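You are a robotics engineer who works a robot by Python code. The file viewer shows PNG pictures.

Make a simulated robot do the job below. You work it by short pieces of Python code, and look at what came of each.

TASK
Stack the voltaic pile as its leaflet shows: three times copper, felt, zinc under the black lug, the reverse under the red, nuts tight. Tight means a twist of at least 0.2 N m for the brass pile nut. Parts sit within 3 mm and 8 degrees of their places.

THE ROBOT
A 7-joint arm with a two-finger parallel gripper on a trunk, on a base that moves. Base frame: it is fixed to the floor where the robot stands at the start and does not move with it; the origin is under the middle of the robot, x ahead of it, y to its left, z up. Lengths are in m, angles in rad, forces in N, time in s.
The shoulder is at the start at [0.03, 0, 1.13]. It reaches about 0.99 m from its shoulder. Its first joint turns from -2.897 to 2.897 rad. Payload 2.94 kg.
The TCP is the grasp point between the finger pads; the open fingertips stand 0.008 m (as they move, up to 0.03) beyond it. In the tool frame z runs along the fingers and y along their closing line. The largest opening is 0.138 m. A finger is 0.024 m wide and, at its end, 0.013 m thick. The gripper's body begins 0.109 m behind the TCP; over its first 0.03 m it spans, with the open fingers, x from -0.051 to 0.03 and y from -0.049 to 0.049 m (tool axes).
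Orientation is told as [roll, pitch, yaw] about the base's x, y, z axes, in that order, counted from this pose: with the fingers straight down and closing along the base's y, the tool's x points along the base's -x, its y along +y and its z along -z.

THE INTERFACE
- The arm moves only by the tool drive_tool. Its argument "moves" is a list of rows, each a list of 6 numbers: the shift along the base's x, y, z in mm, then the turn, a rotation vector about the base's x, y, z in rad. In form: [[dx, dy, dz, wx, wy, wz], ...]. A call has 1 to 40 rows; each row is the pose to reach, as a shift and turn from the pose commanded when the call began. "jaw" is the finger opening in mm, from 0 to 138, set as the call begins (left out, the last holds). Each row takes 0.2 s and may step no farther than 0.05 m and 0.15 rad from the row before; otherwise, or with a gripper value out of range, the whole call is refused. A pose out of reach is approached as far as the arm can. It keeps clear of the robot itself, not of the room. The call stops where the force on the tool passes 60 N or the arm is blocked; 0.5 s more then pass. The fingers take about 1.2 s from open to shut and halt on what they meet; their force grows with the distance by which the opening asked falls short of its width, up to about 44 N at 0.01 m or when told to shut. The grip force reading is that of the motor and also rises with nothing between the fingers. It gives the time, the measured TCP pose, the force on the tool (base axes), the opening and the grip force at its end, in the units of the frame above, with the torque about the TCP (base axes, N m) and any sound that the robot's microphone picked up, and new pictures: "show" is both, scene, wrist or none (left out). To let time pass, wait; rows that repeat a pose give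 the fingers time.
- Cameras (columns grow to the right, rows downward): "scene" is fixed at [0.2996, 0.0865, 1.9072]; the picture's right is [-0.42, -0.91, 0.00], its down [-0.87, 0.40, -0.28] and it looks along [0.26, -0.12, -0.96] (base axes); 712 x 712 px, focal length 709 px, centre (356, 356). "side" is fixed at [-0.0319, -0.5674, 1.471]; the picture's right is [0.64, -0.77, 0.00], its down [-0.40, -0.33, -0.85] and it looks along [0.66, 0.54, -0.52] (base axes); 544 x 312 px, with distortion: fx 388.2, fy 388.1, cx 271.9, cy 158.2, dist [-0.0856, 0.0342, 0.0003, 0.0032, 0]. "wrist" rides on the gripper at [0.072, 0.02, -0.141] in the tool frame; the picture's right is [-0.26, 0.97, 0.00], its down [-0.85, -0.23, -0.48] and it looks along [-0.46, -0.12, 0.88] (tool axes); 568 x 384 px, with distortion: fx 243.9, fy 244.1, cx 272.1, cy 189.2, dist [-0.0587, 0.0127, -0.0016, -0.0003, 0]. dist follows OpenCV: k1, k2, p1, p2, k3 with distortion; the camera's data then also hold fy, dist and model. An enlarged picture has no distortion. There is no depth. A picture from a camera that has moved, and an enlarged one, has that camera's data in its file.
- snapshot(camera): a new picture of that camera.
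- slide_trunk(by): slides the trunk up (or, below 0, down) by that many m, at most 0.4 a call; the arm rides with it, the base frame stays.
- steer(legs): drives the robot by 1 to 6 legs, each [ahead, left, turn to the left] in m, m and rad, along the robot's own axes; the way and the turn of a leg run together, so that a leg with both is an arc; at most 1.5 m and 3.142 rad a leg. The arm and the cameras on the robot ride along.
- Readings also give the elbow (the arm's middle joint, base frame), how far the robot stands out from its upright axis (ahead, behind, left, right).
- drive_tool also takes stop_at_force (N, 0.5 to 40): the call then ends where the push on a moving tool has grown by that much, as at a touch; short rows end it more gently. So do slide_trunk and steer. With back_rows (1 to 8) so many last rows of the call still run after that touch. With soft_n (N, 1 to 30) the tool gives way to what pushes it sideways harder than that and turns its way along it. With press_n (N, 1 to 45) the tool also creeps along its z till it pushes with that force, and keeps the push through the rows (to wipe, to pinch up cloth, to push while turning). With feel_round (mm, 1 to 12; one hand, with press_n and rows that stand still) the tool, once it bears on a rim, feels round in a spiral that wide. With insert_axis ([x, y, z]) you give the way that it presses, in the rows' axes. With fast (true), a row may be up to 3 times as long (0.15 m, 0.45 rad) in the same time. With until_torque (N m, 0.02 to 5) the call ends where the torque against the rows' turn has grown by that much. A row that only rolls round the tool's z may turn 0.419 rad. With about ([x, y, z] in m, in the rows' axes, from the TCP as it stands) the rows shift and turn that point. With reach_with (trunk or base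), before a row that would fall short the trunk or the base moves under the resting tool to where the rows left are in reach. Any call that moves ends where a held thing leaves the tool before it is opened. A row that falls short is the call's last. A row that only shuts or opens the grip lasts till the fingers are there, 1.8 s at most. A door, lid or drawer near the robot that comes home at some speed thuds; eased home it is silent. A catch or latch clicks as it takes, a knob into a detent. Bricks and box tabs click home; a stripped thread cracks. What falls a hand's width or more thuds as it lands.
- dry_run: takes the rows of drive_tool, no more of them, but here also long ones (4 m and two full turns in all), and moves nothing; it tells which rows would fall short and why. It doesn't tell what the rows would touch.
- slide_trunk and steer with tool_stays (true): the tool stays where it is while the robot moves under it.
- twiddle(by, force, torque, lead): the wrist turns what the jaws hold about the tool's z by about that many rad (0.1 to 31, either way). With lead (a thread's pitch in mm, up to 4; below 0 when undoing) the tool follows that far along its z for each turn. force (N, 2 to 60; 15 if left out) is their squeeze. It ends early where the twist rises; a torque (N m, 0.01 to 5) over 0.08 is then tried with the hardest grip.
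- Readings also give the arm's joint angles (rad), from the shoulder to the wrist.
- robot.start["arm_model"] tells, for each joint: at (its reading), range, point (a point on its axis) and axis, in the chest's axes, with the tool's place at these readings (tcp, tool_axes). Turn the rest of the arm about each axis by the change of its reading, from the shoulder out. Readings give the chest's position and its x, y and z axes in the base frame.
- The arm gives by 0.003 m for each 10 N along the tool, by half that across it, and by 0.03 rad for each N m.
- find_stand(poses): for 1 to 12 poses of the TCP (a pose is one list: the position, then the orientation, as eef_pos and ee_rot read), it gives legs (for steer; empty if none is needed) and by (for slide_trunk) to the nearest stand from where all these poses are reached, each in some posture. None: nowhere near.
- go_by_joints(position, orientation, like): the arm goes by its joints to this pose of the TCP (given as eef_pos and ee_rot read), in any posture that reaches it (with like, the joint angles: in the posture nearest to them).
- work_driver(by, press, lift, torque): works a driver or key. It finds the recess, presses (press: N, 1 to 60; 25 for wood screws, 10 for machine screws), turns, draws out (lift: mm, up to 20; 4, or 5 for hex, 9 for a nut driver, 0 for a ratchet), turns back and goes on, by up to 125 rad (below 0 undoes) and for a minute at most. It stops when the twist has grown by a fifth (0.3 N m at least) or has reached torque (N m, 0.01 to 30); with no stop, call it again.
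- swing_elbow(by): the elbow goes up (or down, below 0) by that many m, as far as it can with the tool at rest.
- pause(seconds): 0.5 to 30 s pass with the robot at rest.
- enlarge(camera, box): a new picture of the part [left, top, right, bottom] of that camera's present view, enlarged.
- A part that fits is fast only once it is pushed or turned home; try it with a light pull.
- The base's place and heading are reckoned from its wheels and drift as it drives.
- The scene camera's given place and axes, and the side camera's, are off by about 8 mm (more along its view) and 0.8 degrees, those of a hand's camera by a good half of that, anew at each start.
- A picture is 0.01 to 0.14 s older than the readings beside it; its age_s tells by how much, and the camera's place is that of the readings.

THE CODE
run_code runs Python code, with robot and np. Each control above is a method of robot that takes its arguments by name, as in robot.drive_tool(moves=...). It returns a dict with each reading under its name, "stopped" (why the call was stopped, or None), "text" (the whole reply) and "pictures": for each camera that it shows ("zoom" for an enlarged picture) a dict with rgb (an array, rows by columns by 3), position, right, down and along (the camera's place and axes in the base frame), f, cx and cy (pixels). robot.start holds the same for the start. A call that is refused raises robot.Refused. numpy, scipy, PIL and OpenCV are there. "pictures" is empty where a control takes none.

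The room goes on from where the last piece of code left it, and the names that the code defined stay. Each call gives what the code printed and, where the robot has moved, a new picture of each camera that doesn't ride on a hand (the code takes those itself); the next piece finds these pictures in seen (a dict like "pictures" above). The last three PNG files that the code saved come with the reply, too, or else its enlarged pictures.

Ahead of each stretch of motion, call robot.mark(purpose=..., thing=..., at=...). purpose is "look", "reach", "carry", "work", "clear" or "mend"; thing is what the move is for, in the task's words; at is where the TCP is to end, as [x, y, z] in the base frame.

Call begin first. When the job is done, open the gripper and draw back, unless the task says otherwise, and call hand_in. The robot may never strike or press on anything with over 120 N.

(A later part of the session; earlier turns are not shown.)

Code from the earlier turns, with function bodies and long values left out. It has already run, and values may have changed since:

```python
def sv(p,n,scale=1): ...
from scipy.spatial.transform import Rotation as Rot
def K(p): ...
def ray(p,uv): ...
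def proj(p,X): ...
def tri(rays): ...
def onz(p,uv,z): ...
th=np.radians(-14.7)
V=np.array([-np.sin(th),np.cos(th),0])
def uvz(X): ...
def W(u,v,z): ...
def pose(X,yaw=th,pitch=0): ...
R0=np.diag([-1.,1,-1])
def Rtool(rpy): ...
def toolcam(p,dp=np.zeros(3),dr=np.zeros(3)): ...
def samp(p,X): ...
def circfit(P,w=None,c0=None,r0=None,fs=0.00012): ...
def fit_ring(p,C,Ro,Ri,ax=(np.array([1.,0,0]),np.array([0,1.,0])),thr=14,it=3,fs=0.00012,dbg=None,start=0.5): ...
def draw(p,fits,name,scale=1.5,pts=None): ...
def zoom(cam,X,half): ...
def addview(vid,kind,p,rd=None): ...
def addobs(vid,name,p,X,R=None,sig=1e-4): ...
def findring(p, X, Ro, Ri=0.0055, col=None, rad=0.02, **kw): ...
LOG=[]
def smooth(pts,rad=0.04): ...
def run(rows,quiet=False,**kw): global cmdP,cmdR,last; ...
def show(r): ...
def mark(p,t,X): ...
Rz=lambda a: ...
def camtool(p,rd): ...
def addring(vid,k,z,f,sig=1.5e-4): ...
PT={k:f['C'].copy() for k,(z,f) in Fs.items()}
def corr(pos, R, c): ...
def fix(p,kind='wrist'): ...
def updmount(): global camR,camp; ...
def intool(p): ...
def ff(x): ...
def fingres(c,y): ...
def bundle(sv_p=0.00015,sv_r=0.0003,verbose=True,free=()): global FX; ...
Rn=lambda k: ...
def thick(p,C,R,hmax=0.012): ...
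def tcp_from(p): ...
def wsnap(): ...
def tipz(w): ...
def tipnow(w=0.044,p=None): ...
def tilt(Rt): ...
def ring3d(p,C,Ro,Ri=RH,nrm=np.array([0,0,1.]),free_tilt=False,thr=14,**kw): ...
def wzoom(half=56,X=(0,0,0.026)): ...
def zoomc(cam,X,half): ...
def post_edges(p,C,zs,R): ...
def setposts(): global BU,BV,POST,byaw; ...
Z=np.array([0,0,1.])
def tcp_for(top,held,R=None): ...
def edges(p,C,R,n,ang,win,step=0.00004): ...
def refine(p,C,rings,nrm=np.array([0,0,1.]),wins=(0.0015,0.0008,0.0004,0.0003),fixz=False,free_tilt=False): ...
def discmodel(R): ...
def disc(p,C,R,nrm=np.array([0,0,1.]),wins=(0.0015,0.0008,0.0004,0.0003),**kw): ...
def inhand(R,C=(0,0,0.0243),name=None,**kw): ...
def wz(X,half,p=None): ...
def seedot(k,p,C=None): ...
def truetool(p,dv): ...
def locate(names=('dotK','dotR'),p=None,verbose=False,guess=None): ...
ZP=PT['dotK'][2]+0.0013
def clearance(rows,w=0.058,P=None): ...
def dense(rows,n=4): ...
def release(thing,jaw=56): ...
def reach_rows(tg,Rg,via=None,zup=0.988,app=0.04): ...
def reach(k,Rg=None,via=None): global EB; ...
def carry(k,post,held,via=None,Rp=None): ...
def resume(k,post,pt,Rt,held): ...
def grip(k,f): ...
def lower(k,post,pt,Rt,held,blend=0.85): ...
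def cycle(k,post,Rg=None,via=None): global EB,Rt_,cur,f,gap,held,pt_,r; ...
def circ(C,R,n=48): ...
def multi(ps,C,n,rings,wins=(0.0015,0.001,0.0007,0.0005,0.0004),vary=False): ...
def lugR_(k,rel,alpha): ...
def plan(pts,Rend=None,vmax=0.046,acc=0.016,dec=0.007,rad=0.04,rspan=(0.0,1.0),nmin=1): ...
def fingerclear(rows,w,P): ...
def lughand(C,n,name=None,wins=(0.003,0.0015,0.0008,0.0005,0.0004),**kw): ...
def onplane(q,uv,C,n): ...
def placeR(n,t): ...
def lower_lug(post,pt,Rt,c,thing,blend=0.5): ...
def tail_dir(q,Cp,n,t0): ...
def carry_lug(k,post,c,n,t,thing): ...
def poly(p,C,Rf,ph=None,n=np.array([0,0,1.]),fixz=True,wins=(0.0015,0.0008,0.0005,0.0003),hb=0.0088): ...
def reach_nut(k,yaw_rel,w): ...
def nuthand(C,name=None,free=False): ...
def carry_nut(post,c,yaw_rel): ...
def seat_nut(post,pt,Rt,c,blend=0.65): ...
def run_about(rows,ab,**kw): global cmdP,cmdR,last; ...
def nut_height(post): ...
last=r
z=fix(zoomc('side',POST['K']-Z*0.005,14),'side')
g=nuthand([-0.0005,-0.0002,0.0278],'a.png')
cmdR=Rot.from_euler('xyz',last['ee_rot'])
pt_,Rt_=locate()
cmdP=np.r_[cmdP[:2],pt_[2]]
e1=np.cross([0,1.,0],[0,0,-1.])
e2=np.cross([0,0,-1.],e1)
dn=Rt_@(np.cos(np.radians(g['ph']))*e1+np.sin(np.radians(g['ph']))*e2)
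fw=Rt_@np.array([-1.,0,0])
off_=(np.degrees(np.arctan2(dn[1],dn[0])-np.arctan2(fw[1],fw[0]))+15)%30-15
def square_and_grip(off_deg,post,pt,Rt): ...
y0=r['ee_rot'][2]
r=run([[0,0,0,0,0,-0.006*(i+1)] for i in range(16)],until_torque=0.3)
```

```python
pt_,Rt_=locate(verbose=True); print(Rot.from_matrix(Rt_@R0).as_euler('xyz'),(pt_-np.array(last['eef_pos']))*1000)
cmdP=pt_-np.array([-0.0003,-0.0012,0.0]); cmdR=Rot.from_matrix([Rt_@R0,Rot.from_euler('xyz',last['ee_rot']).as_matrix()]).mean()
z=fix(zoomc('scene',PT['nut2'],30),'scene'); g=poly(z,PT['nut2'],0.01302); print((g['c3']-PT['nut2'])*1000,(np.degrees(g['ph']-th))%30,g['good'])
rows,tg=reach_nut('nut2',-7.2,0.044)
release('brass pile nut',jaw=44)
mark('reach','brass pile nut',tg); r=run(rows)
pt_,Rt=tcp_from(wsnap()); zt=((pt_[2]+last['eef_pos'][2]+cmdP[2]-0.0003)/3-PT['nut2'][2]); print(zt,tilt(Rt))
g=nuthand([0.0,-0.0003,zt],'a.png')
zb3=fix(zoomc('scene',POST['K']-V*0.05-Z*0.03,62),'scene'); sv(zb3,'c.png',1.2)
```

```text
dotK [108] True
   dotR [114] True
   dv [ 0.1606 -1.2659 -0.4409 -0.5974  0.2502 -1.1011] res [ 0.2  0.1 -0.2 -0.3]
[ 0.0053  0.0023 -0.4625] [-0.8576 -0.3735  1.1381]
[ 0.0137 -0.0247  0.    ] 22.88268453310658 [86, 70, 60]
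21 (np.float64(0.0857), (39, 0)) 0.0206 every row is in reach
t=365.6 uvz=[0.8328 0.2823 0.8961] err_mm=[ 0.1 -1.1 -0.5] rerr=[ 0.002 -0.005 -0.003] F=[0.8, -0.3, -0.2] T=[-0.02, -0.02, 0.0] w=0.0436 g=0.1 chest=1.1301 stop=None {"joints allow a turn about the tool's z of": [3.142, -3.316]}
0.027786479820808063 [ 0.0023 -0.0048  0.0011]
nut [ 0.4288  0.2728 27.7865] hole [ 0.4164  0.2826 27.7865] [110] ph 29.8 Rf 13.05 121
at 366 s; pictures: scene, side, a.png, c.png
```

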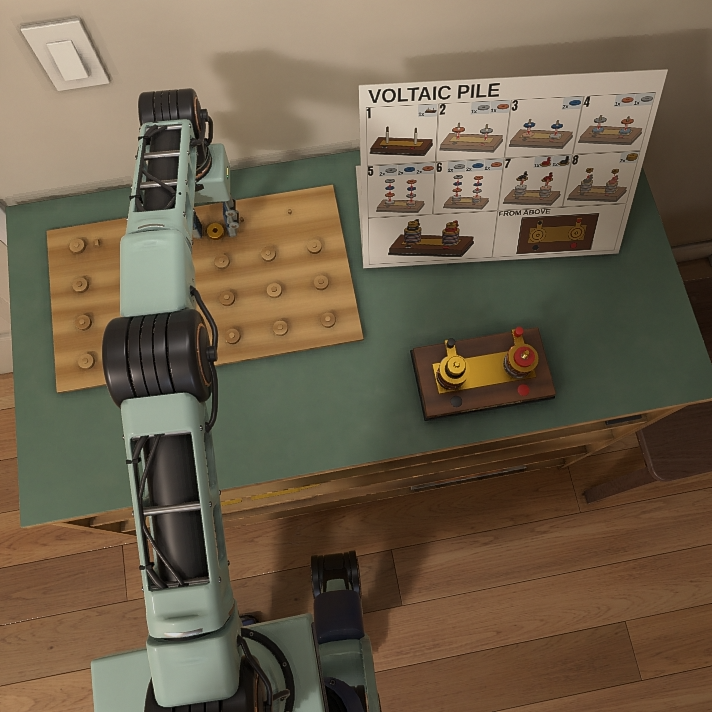

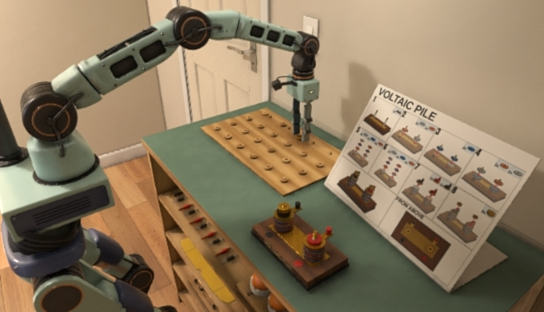

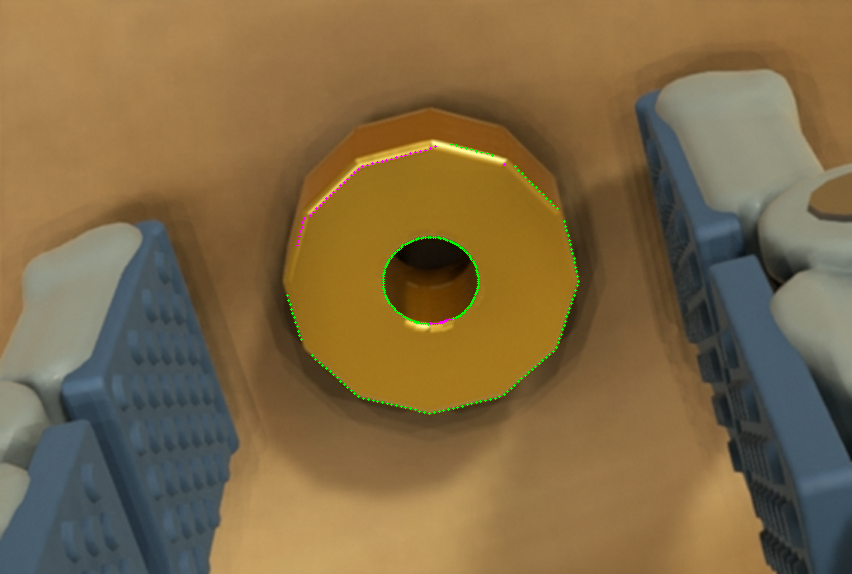

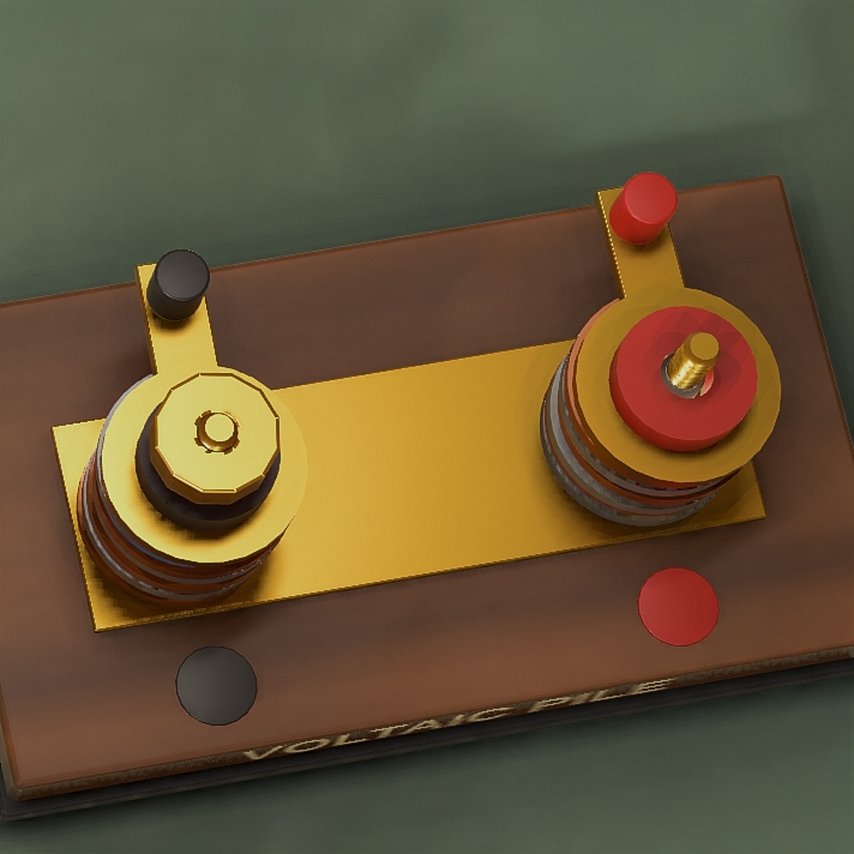

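```python
d=Rt@np.array([0.0007,0.0002,0.0])*1000
mark('reach','brass pile nut',cmdP+d/1000)
r=run([[*map(float,d),0,0,0]]*4,jaw=19)
g=nuthand([-0.0004,-0.00015,0.0277],'a.png'); heldN=g['hole'].copy()
assert abs(r['width']-0.026)<0.002 and r['grip_force']>15
# take out the small tilt left from tightening
cmdR=Rot.from_rotvec([0.0015,-0.004,0])*cmdR
r=carry_nut('R',heldN,70)
print(r['joint angles'])
pt_,Rt_=locate(verbose=True); g=nuthand(heldN,'b.png')
print('nut-post',uvz(pt_+Rt_@heldN-POST['R'])*1000,'tcp-cmd',(pt_-cmdP)*1000,tilt(Rt_))
z=fix(zoomc('side',POST['R'],14),'side'); c=pt_+Rt_@heldN; draw(z,[],'c.png',2,pts=np.vstack([circ(c,0.0132),circ(c-Z*0.009,0.0132),circ(POST['R'],0.003,12)]))
```

```text
t=367.0 uvz=[0.8304 0.282  0.8956] err_mm=[-1.7 -1.2 -1. ] rerr=[ 0.002 -0.005 -0.003] F=[-0.9, 0.2, 0.0] T=[-0.02, 0.02, -0.04] w=0.0262 g=27.3 chest=1.1301 stop=None {'mean force': [-0.21, 0.12, -0.17], "joints allow a turn about the tool's z of": [3.142, -3.316]}
nut [-0.3246 -0.1783 27.7   ] hole [ 0.1023 -0.1648 27.7   ] [118] ph 29.8 Rf 12.72 93
22 (np.float64(0.0716), (38, 0)) every row is in reach 77.19987499634269
t=371.7 uvz=[ 0.5205 -0.1444  0.9848] err_mm=[ 0.7 -1.1 -0.3] rerr=[-0.004  0.001 -0.005] F=[-0.1, 0.5, 0.3] T=[-0.01, -0.01, -0.01] w=0.0262 g=27.2 chest=1.1301 stop=None {"joints allow a turn about the tool's z of": [5.585, -1.396]}
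[1.019, 0.73, 0.169, 1.295, -0.127, 1.124, -2.047]
   dotK [94] True
   dotR [107] True
   dv [-0.5606 -0.1325 -0.9957 -0.0204 -0.0272  0.435 ] res [ 0.3  0.2 -0.4 -0.2]
nut [ 0.159  -0.1854 27.7   ] hole [ 0.1332 -0.1775 27.7   ] [60] ph 29.6 Rf 12.38 174
nut-post [ 1.4333 -0.8982 18.8279] tcp-cmd [ 0.6528 -2.1972  1.3268] [-0.0046 -0.0001 -0.0016]
at 372 s; pictures: scene, side, a.png, b.png, c.png
```

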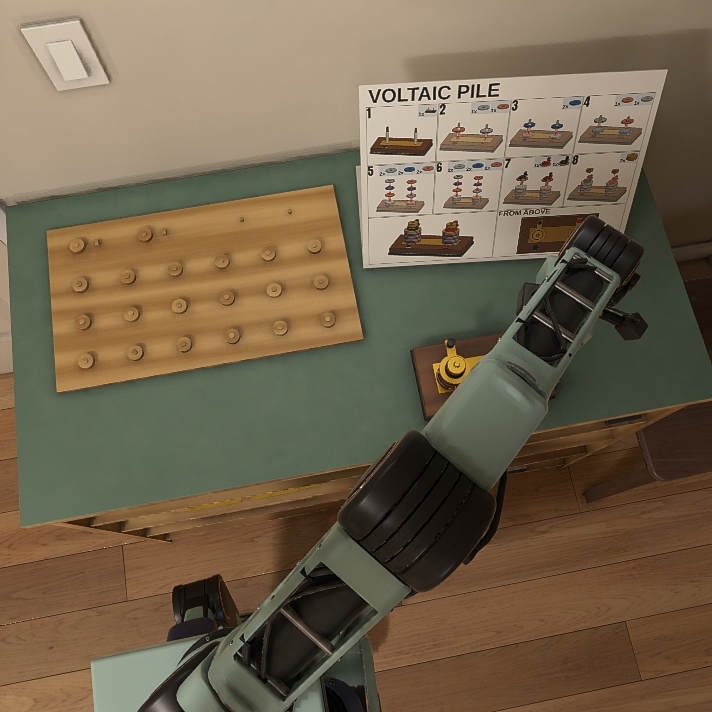

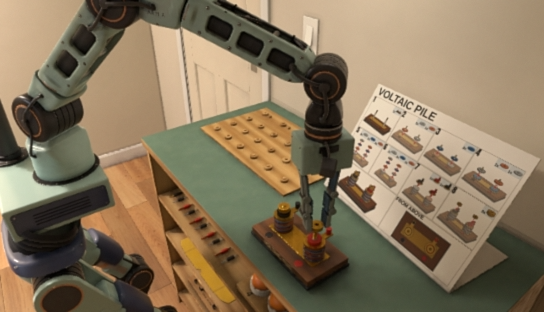

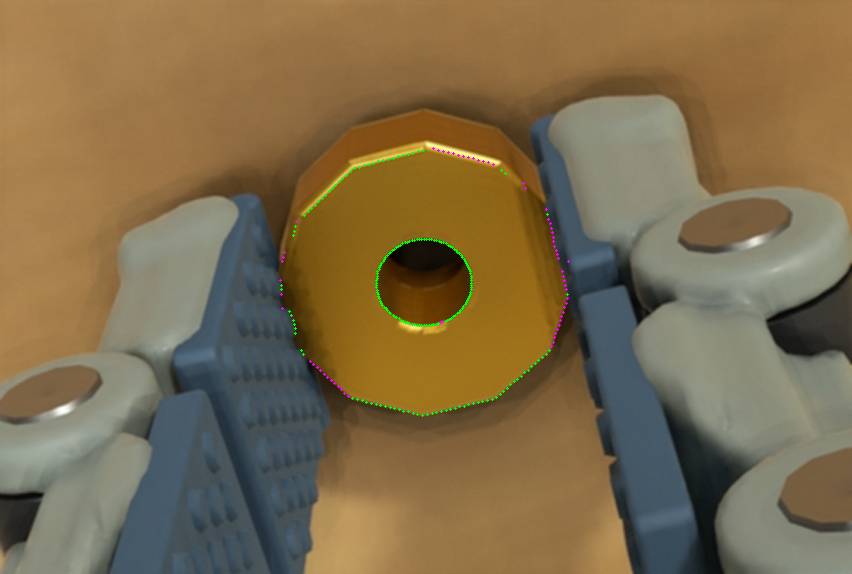

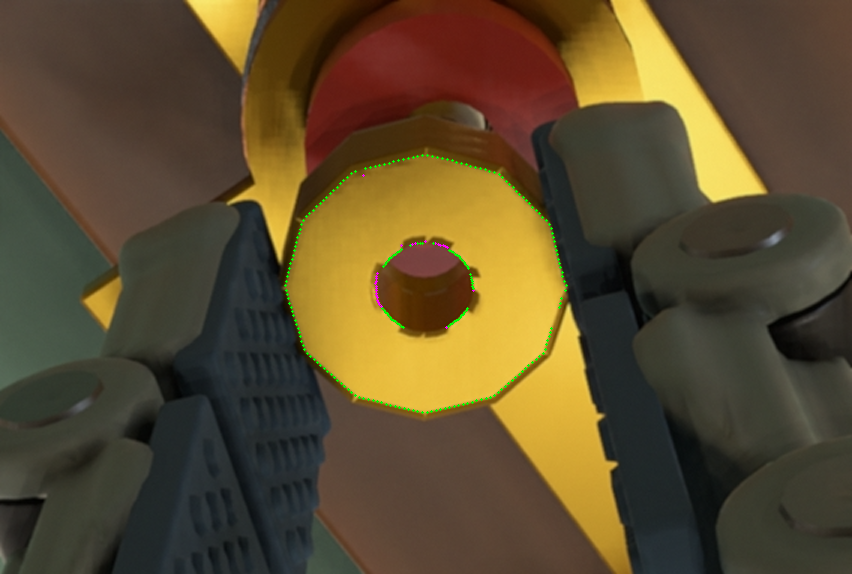

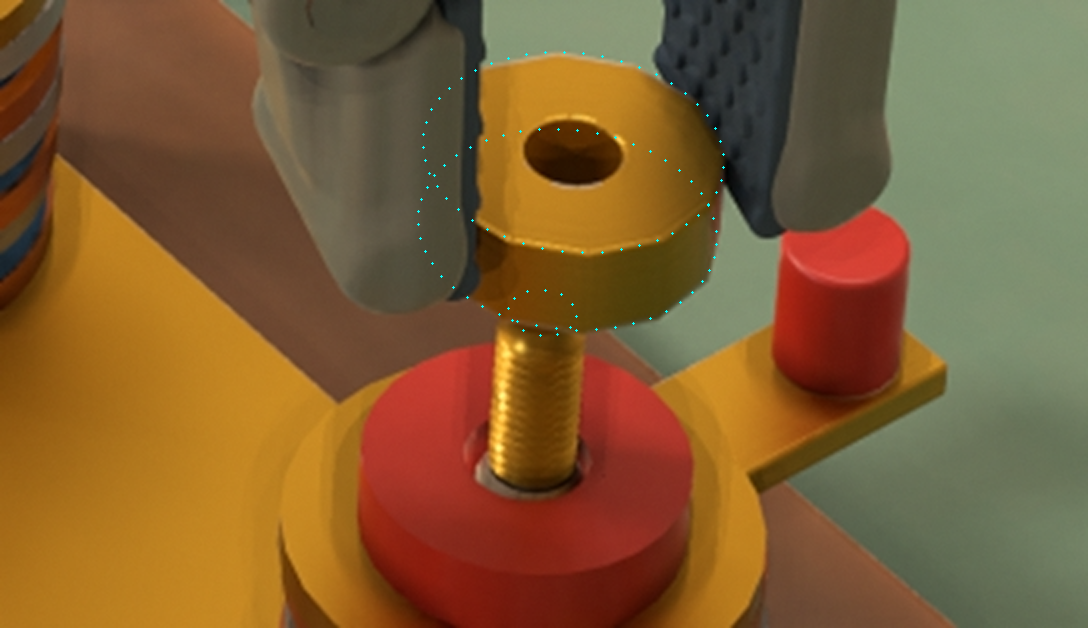

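```python
heldN=np.array([0.00014,-0.00018,0.0277]); now=pt_+Rt_@heldN
d=(POST['R']-now)*[1,1,0]*0.8; dx,dy=map(float,d[:2]*1000)
zs=[-1,-3,-5,-6.5,-8,-10,-12,-14,-15.3,-16.2,-17,-17.8,-18.6,-19.4,-20.2]
rows=[[dx,dy,float(zz),0,0,0] for zz in zs]
mark('carry','brass pile nut',cmdP+d-Z*0.017)
P0=cmdP.copy(); r=run(rows,stop_at_force=3)
pt_,Rt_=locate(verbose=True)
if r['stopped'] is not None: cmdP=np.r_[P0[:2]+d[:2],pt_[2]]
g=nuthand(heldN,'a.png'); print('nut-post uvz',uvz(pt_+Rt_@g['c3']-POST['R'])*1000,'tcp-cmd',(pt_-cmdP)*1000,tilt(Rt_),'post in tool',Rt_.T@(POST['R']-pt_)*1000)
z=fix(zoomc('side',POST['R'],14),'side'); sv(z,'b.png',2)
```

```text
t=374.5 uvz=[ 0.5188 -0.1427  0.9696] err_mm=[0. 0. 0.] rerr=[-0.005 -0.    -0.005] F=[2.8, -2.2, -0.2] T=[-0.02, -0.03, -0.02] w=0.025 g=24.8 chest=1.1301 stop=stopped in row 11: the force on the tool changed by as much as was asked; the commanded pose now lies on the row's line, as far along as the tool got {"joints allow a turn about the tool's z of": [5.76, -1.396], 'stopped in row 11': "the force on the tool changed by as much as was asked; the commanded pose now lies on the row's line, as far along as the tool got"}
   dotK [95] True
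   dotR [112] True
   dv [-1.4976 -0.1252 -0.7152  0.0082  0.586  -0.4546] res [-0.1  0.4  0.  -0.4]
nut [ 0.0295 -0.1558 27.7   ] hole [-0.7037  0.087  27.7   ] [41] ph 23.5 Rf 12.36 167
nut-post uvz [-0.1424 -0.2009  2.7513] tcp-cmd [ 0.1669 -2.1547  0.    ] [-0.0064 -0.0009 -0.0008] post in tool [-0.2211 -0.2086 30.4504]
at 374 s; pictures: scene, side, a.png, b.png
```

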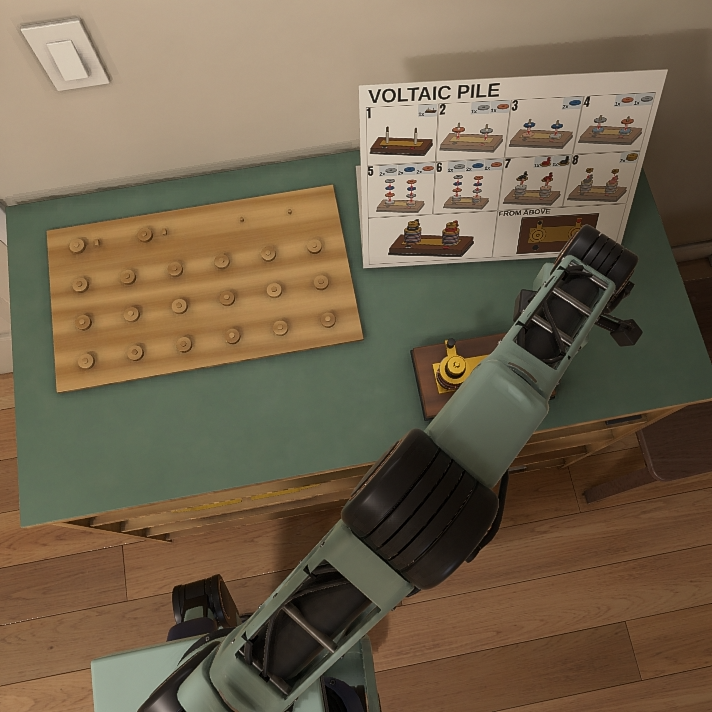

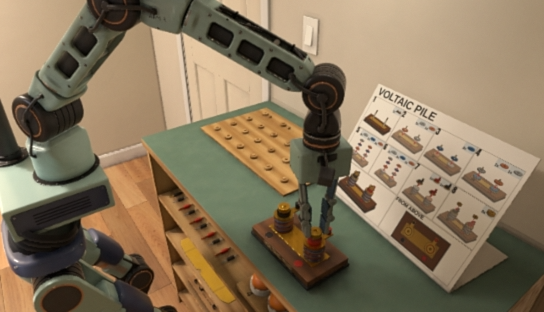

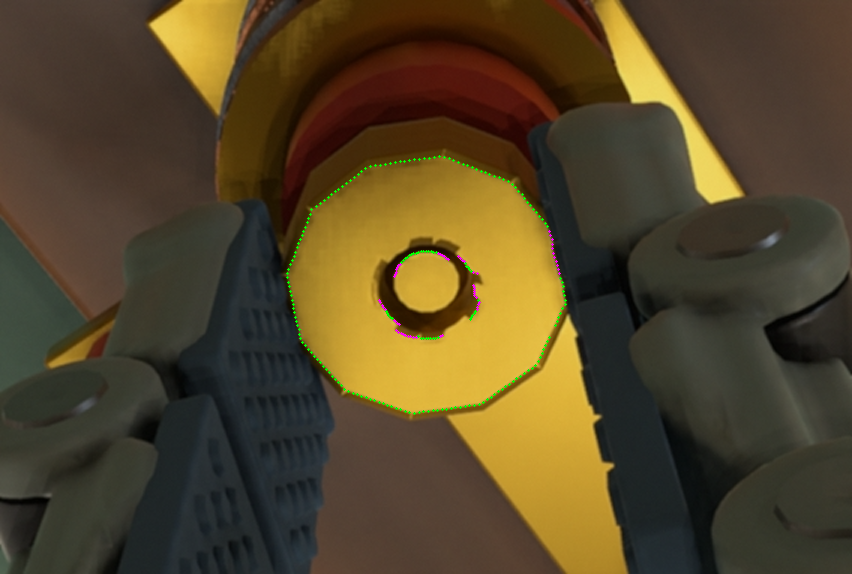

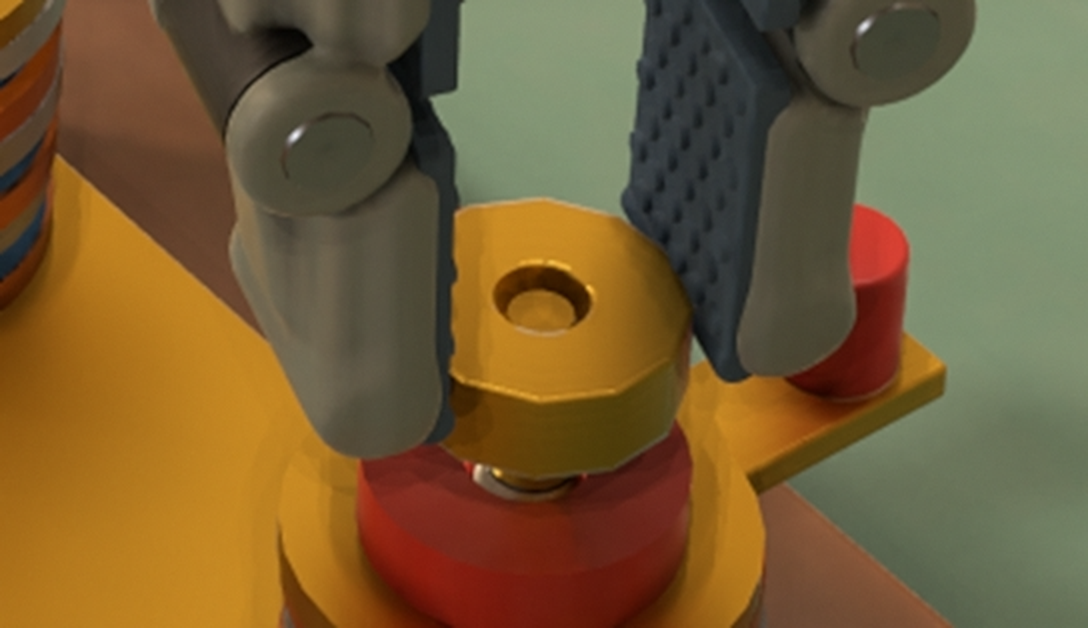

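```python
mark('work','brass pile nut',cmdP-Z*0.004)
r=run([[0.25,-0.6,0,0,0,0]])
r=robot.twiddle(by=20,force=15,torque=0.3,lead=1.25); last=r; print(r['text'])
sv(wzoom(50),'a.png',1.5)
z=fix(zoomc('side',POST['R']-Z*0.005,14),'side'); sv(z,'b.png',2); print(nut_height('R'))
pt_,Rt_=locate(verbose=True); print('post in tool',Rt_.T@(POST['R']-pt_)*1000, 'tips over knob',(pt_[2]-0.0326-(ZP+0.054))*1000)
```

```text
t=374.9 uvz=[ 0.5188 -0.1427  0.9696] err_mm=[ 0.1  0.4 -0.7] rerr=[-0.004  0.001 -0.005] F=[0.3, -1.1, 1.4] T=[-0.01, 0.02, -0.02] w=0.025 g=24.8 chest=1.1301 stop=None {"joints allow a turn about the tool's z of": [5.76, -1.396]}
t: 432.2
eef_pos: [0.4655, -0.2703, 0.9638]
ee_rot: [0.011, -0.006, 2.951]
wrist_force: [-0.5, 0.3, -0.2]
mean force: [-0.09, -0.01, -0.19]
torque: [0.01, -0.02, -0.01]
width: 0.038
grip_force: 0.1
joint angles: [0.527, 0.834, -0.658, 1.33, 0.51, 1.14, 1.854]
elbow: [0.4192, 0.0616, 1.3534]
trunk travel left (down, up): [-0.35, 0.103]
robot x, y, heading: [0.2045, 0.2831, -0.25]
stands out: [0.489, 0.283, 0.283, 0.52]
chest position: [0.2037, 0.2828, 1.1301]
chest axes: [[0.9692, -0.2464, 0.0], [0.2464, 0.9692, 0.0], [0.0, 0.0, 1.0]]
fingers rolled: 20.001
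strokes: 7
{'top far': -2.5, 'top far2': 1.05, 'body low': -11.2, 'body low2': -11.35}
   dotK [66] False
   dotR [11] False
   dv [0. 0. 0. 0. 0. 0.] res []
post in tool [ 2.6967 -0.6653 24.0334] tips over knob 1.6192477099191693
at 432 s; pictures: scene, side, a.png, b.png
```

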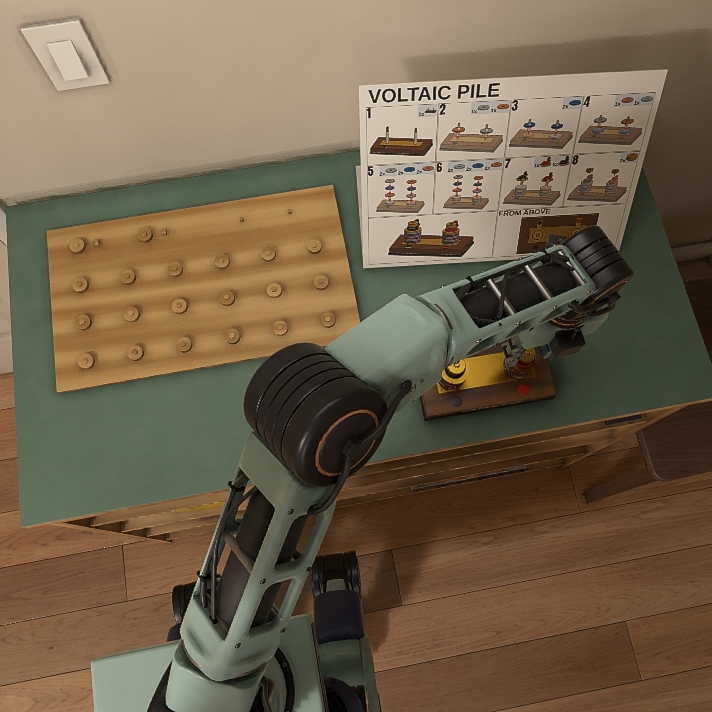

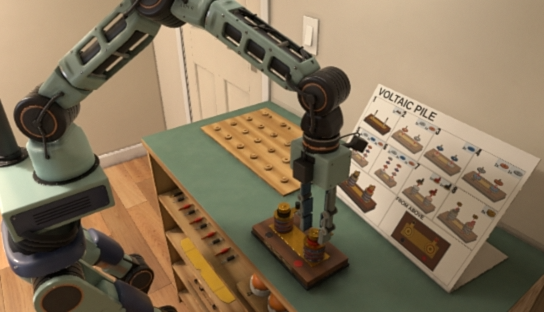

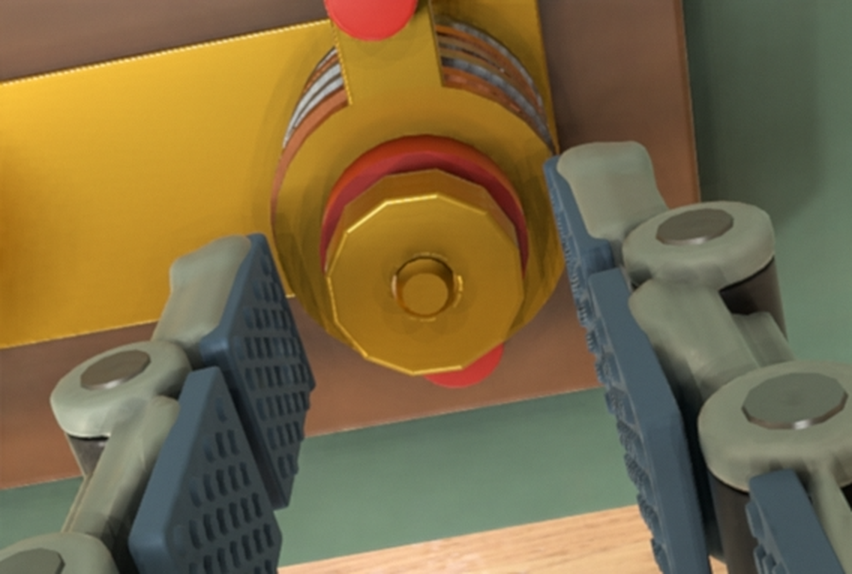

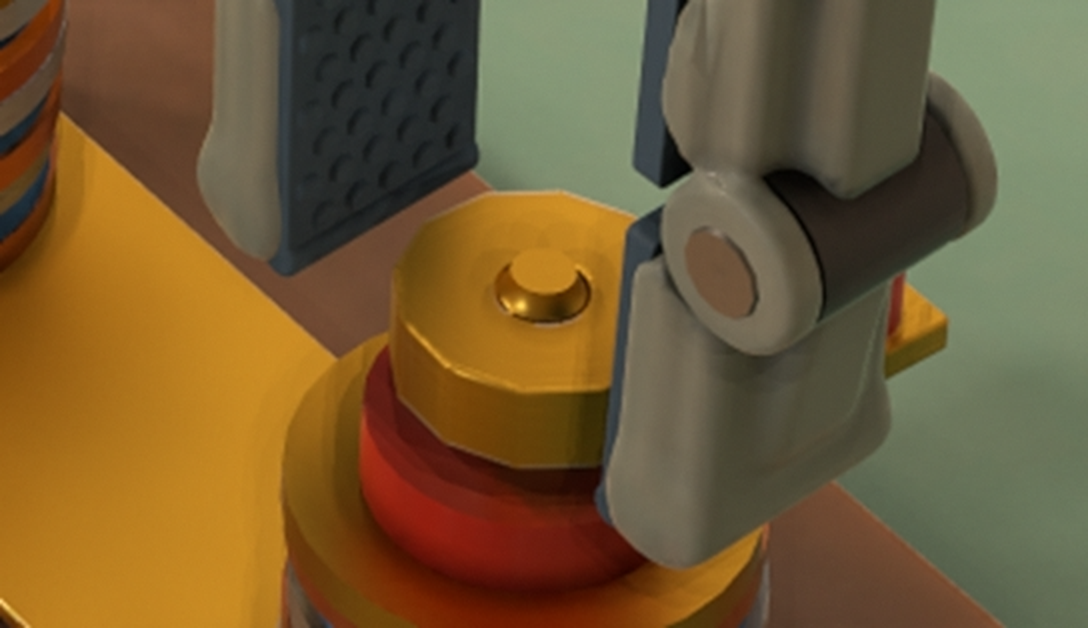

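```python
print(last['text'])
print(cmdP, cmdR.as_euler('xyz'), POST, ZP)
```

```text
t: 432.2
eef_pos: [0.4655, -0.2703, 0.9638]
ee_rot: [0.011, -0.006, 2.951]
wrist_force: [-0.5, 0.3, -0.2]
mean force: [-0.09, -0.01, -0.19]
torque: [0.01, -0.02, -0.01]
width: 0.038
grip_force: 0.1
joint angles: [0.527, 0.834, -0.658, 1.33, 0.51, 1.14, 1.854]
elbow: [0.4192, 0.0616, 1.3534]
trunk travel left (down, up): [-0.35, 0.103]
robot x, y, heading: [0.2045, 0.2831, -0.25]
stands out: [0.489, 0.283, 0.283, 0.52]
chest position: [0.2037, 0.2828, 1.1301]
chest axes: [[0.9692, -0.2464, 0.0], [0.2464, 0.9692, 0.0], [0.0, 0.0, 1.0]]
fingers rolled: 20.001
strokes: 7
[ 0.4655 -0.2701  0.9703] [0.     0.     0.9652] {'K': array([ 0.4931, -0.1714,  0.9398]), 'R': array([ 0.4657, -0.2718,  0.9399])} 0.8757258623598375
at 432 s; pictures: none, as the robot has not moved
```

```python
cmdR=Rot.from_euler('xyz',last['ee_rot']); cmdP=np.array(last['eef_pos'],float)
mark('work','brass pile nut',cmdP+Z*0.0016)
tot=3.9; n=int(np.ceil(tot/0.40))
an=[tot*(i+1)/n for i in range(n)]
# roll about the tool's own axis
ax=cmdR.apply([0,0,-1.]); print(ax)
rows=[[0,0,1.6,0,0,a] for a in an]
d=robot.dry_run(moves=rows); print(d['text'])
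```

```text
[-0.008  -0.0097 -0.9999]
every row is in reach
at 432 s; pictures: scene, side
```

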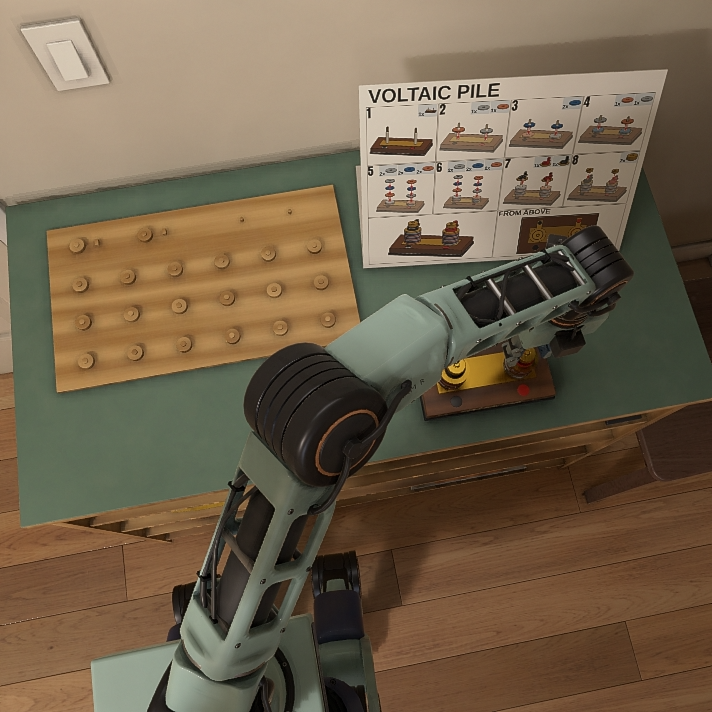

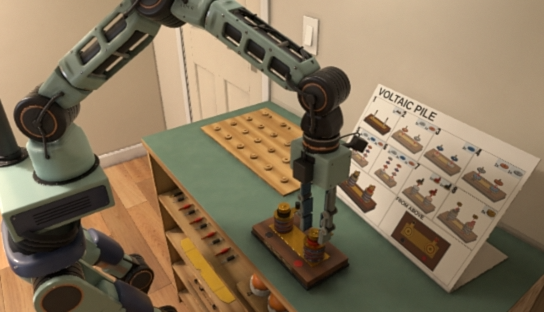

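```python
r=run(rows)
pt_,Rt_=locate(verbose=True)
tip=pt_+Rt_[:,2]*0.0326
print('tcp',pt_,'tip',tip,'tip-POST',(tip-POST['R'])*1000,'tip over knob',(tip[2]-ZP-0.054)*1000, 'axis',Rt_[:,2])
g=nuthand([-0.0005,-0.0002,0.0278],'nutR.png')
print(nut_height('R'))
```

```text
t=434.6 uvz=[ 0.5175 -0.1429  0.9652] err_mm=[-1.2  0.8 -0.2] rerr=[-0.     0.004  0.001] F=[0.4, 0.0, -0.7] T=[-0.04, 0.01, -0.02] w=0.038 g=0.1 chest=1.1301 stop=None {"joints allow a turn about the tool's z of": [5.236, -1.745]}
   dotK [98] True
   dotR [106] True
   dv [ -0.8121  -0.9967  -0.1304  -0.3823   1.9801 -18.1908] res [-0.3  0.6  0.2 -0.6]
tcp [ 0.4652 -0.2716  0.9656] tip [ 0.465  -0.271   0.9331] tip-POST [-0.7345  0.796  -6.8345] tip over knob 3.3275691874792774 axis [-0.0072  0.0174 -0.9998]
nut [ 0.0833 -1.302  27.8   ] hole [ 0.0153 -1.3116 27.8   ] [74] ph 10.5 Rf 12.33 146
{'top far': -2.45, 'top far2': -2.0, 'body low': -11.15, 'body low2': -11.3}
at 435 s; pictures: scene, side, nutR.png
```

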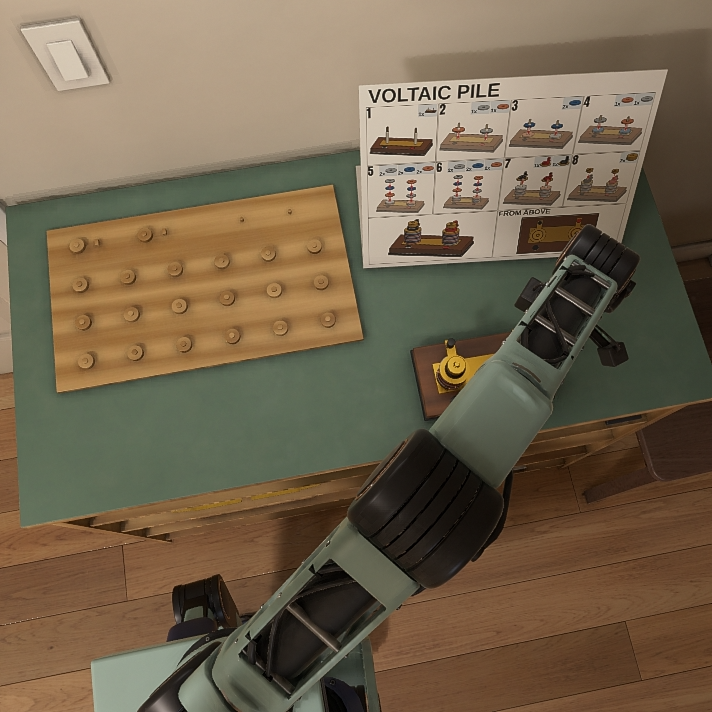

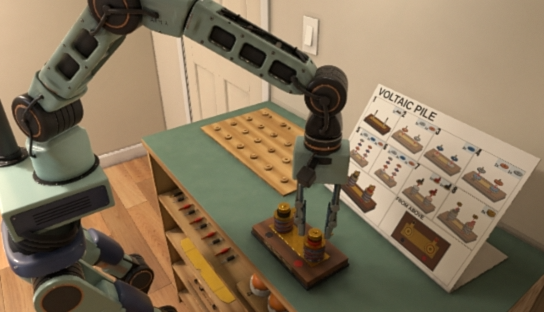

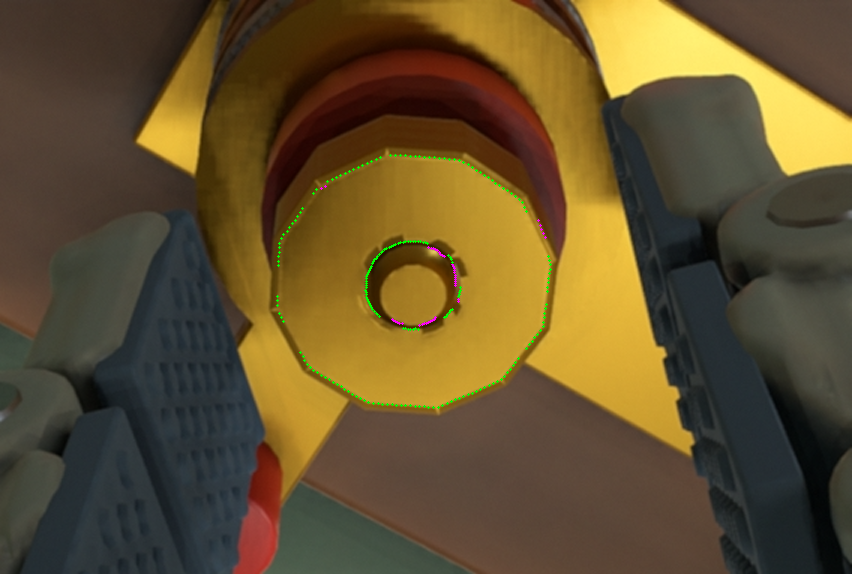

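```python
z=zoomc('scene',POST['K']-V*0.05-Z*0.03,62); sv(z,'sc.png',1.2)
z=zoomc('side',(POST['K']+POST['R'])/2-Z*0.03,50); sv(z,'sd.png',1.2)
for l in LOG[-14:]:
    print(l['r']['t'],np.round(l['cmdP'],4),np.round(l['cmdR'].as_euler('xyz'),3),l['r']['eef_pos'],l['r']['ee_rot'],l['r']['width'],l['r']['wrist_force'],l['r']['stopped'])
```

```text
277.8 [ 0.493  -0.1708  0.9682] [0.    0.    1.401] [0.493, -0.1708, 0.9682] [0.003, -0.001, 1.401] 0.0252 [-0.8, 0.9, -0.8] stopped in row 9: the force on the tool changed by as much as was asked; the commanded pose now lies on the row's line, as far along as the tool got
282.8 [ 0.4942 -0.1702  0.9679] [0.    0.    2.585] [0.4937, -0.171, 0.967] [-0.001, 0.001, 2.585] 0.0344 [-0.4, -0.1, 0.7] None
285.7 [ 0.4931 -0.1698  0.9679] [0.    0.    0.529] [0.4914, -0.1706, 0.9678] [-0.002, 0.0, 0.531] 0.0344 [0.4, 0.5, 0.7] None
347.3 [ 0.4931 -0.1698  0.964 ] [ 0.     0.    -0.146] [0.4937, -0.1703, 0.9638] [-0.016, 0.0, -0.142] 0.04 [0.6, 0.4, 0.2] None
358.1 [ 0.493  -0.1703  0.9636] [ 0.     0.    -0.459] [0.4932, -0.1699, 0.9641] [0.004, -0.002, -0.451] 0.0319 [0.0, -0.6, 0.9] None
358.9 [ 0.493  -0.1703  0.9636] [ 0.     0.    -0.459] [0.4926, -0.1704, 0.962] [0.004, -0.002, -0.454] 0.0267 [-0.4, -0.9, 0.1] None
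360.2 [ 0.4927 -0.1705  0.962 ] [ 0.     0.    -0.459] [0.4927, -0.1705, 0.962] [0.004, 0.005, -0.461] 0.0267 [-1.1, 1.7, 0.7] stopped in row 4: the torque grew by the amount asked; the commanded pose is now the measured one
361.0 [ 0.4921 -0.1697  0.9631] [ 0.005  0.004 -0.462] [0.4928, -0.1705, 0.9621] [0.004, 0.005, -0.461] 0.0436 [0.4, 0.4, 0.2] None
365.6 [0.8771 0.0628 0.8966] [ 0.     0.    -0.382] [0.8772, 0.0617, 0.8961] [0.004, -0.004, -0.385] 0.0436 [0.8, -0.3, -0.2] None
367.0 [0.8765 0.0632 0.8966] [ 0.     0.    -0.382] [0.8748, 0.062, 0.8956] [0.004, -0.004, -0.385] 0.0262 [-0.9, 0.2, 0.0] None
371.7 [ 0.4661 -0.2706  0.9851] [0.    0.    0.965] [0.4668, -0.2717, 0.9848] [-0.002, 0.004, 0.96] 0.0262 [-0.1, 0.5, 0.3] None
374.5 [ 0.4656 -0.2697  0.9696] [0.    0.    0.965] [0.4656, -0.2697, 0.9696] [-0.003, 0.004, 0.96] 0.025 [2.8, -2.2, -0.2] stopped in row 11: the force on the tool changed by as much as was asked; the commanded pose now lies on the row's line, as far along as the tool got
374.9 [ 0.4655 -0.2701  0.9703] [0.    0.    0.965] [0.4656, -0.2697, 0.9696] [-0.002, 0.004, 0.96] 0.025 [0.3, -1.1, 1.4] None
434.6 [ 0.4655 -0.2703  0.9654] [ 0.011 -0.006  0.568] [0.4643, -0.2695, 0.9652] [0.013, -0.002, 0.569] 0.038 [0.4, 0.0, -0.7] None
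at 435 s; pictures: sc.png, sd.png
```

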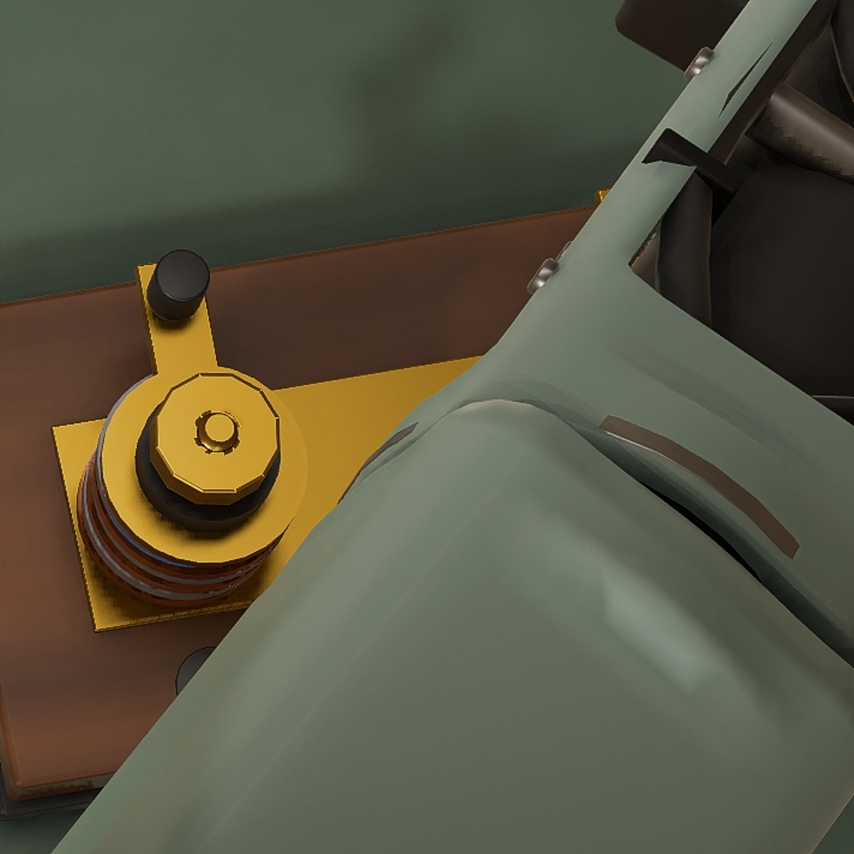

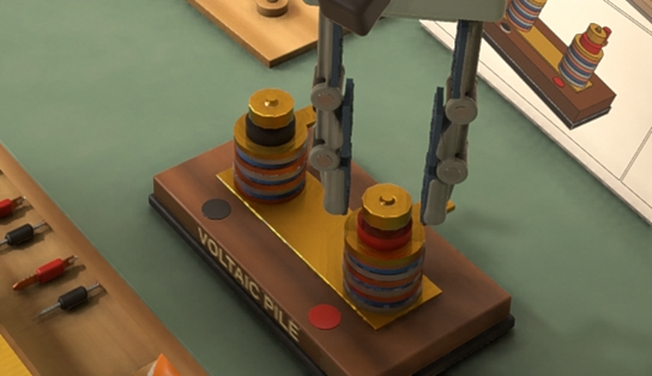

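```python
d=Rt_@np.array([0.58,-1.1,0]); w=np.array([-0.013,-0.006,0]); d=d-np.cross(w,[0,0,-28.]); d[2]=0
print(d)
mark('work','brass pile nut',cmdP+d/1000-Z*0.0014)
r=run([[*map(float,d),*map(float,w)]],jaw=34)
g=nuthand([-0.0005,-0.0002,0.0278])
off=np.linalg.norm(g['c3'][:2]-[-0.0005,-0.0002]); print('off',off*1000)
if off<0.0011:
    r=robot.twiddle(by=12,force=15,torque=0.3,lead=1.25); last=r; print(r['text'])
    print(nut_height('R'))
z=zoomc('side',POST['R']-Z*0.02,22); sv(z,'sd.png',1.4)
```

```text
[-0.0837 -0.8765  0.    ]
t=435.4 uvz=[ 0.5182 -0.1428  0.9665] err_mm=[-0.4  1.6  1.1] rerr=[-0.001  0.007  0.003] F=[-0.3, -0.3, 0.9] T=[-0.04, -0.02, 0.02] w=0.0338 g=0.1 chest=1.1301 stop=None {"joints allow a turn about the tool's z of": [5.236, -1.745]}
nut [ 0.0274 -0.5294 27.8   ] hole [ 0.3262 -0.711  27.8   ] [34] ph 9.2 Rf 12.35 133
off 0.6218191287147854
t: 459.8
eef_pos: [0.466, -0.2709, 0.9645]
ee_rot: [0.0, 0.006, -1.142]
wrist_force: [-0.3, 0.3, 0.0]
mean force: [-0.19, -0.02, -0.01]
torque: [0.0, 0.01, 0.03]
width: 0.038
grip_force: 0.1
joint angles: [0.806, 0.757, -0.187, 1.309, 0.145, 1.093, -0.119]
elbow: [0.3609, 0.0355, 1.3668]
trunk travel left (down, up): [-0.35, 0.103]
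robot x, y, heading: [0.2045, 0.2831, -0.25]
stands out: [0.447, 0.283, 0.283, 0.526]
chest position: [0.2037, 0.2828, 1.1301]
chest axes: [[0.9692, -0.2464, 0.0], [0.2464, 0.9692, 0.0], [0.0, 0.0, 1.0]]
fingers rolled: 5.62
strokes: 4
stopped: the twist at the wrist rose to the torque asked for
{'top far': -2.1, 'top far2': -4.55, 'body low': -13.5, 'body low2': -12.05}
at 460 s; pictures: scene, side, sd.png
```

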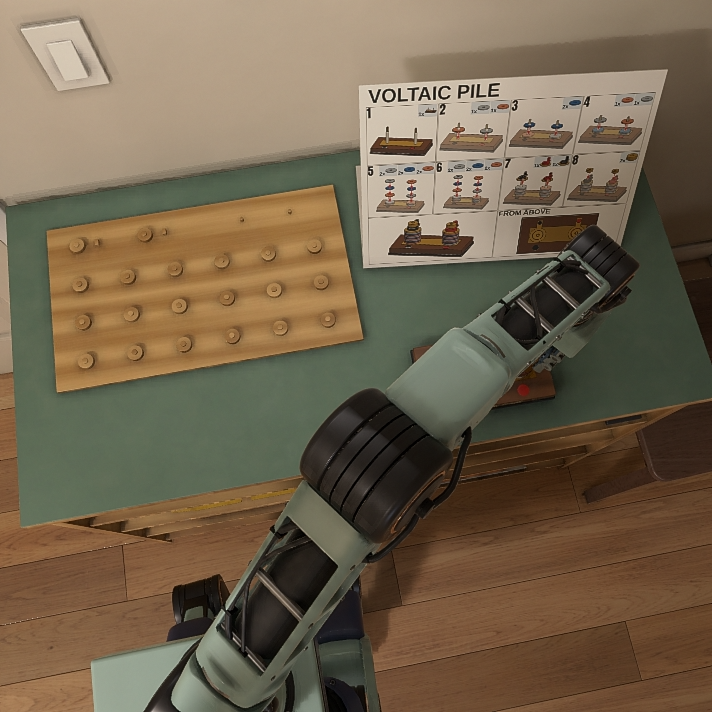

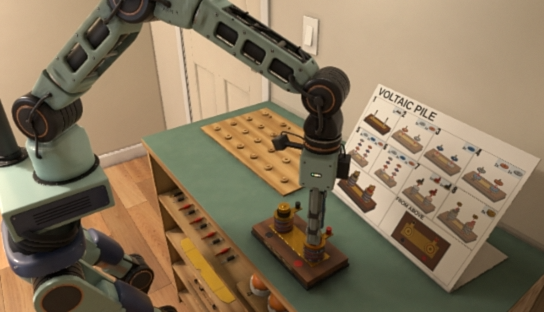

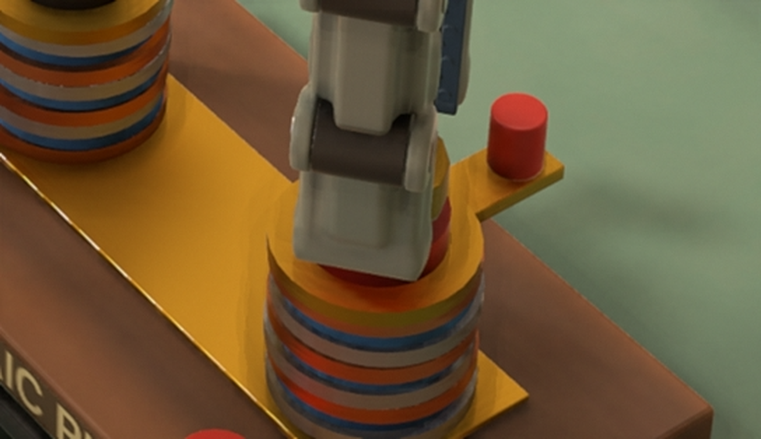

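```python
cmdR=Rot.from_euler('xyz',last['ee_rot']); cmdP=np.array(last['eef_pos'],float)
p=wsnap(); sv(p,'w.png',1.6)
pt_,Rt_=locate(verbose=True,p=p)
tip=pt_+Rt_[:,2]*0.0326
print('tcp',pt_,'tip-POST',(tip-POST['R'])*1000,'tip over knob',(tip[2]-ZP-0.054)*1000, 'axis',Rt_[:,2])
g=nuthand([-0.0005,-0.0002,0.0278],'nutR.png')
```

```text
dotK [67] False
   dotR [115] True
   dv [-0.6709 -1.2155 -0.1918 -0.544   0.4367  0.0322] res [-0.1 -0.1]
tcp [ 0.4656 -0.2716  0.9641] tip-POST [-0.1678  0.4404 -8.3752] tip over knob 1.7869321051648333 axis [-0.0006  0.0053 -1.    ]
nut [-0.725  -0.2318 27.8   ] hole [-0.7178  0.0433 27.8   ] [42] ph 22.0 Rf 12.88 107
at 460 s; pictures: w.png, nutR.png
```

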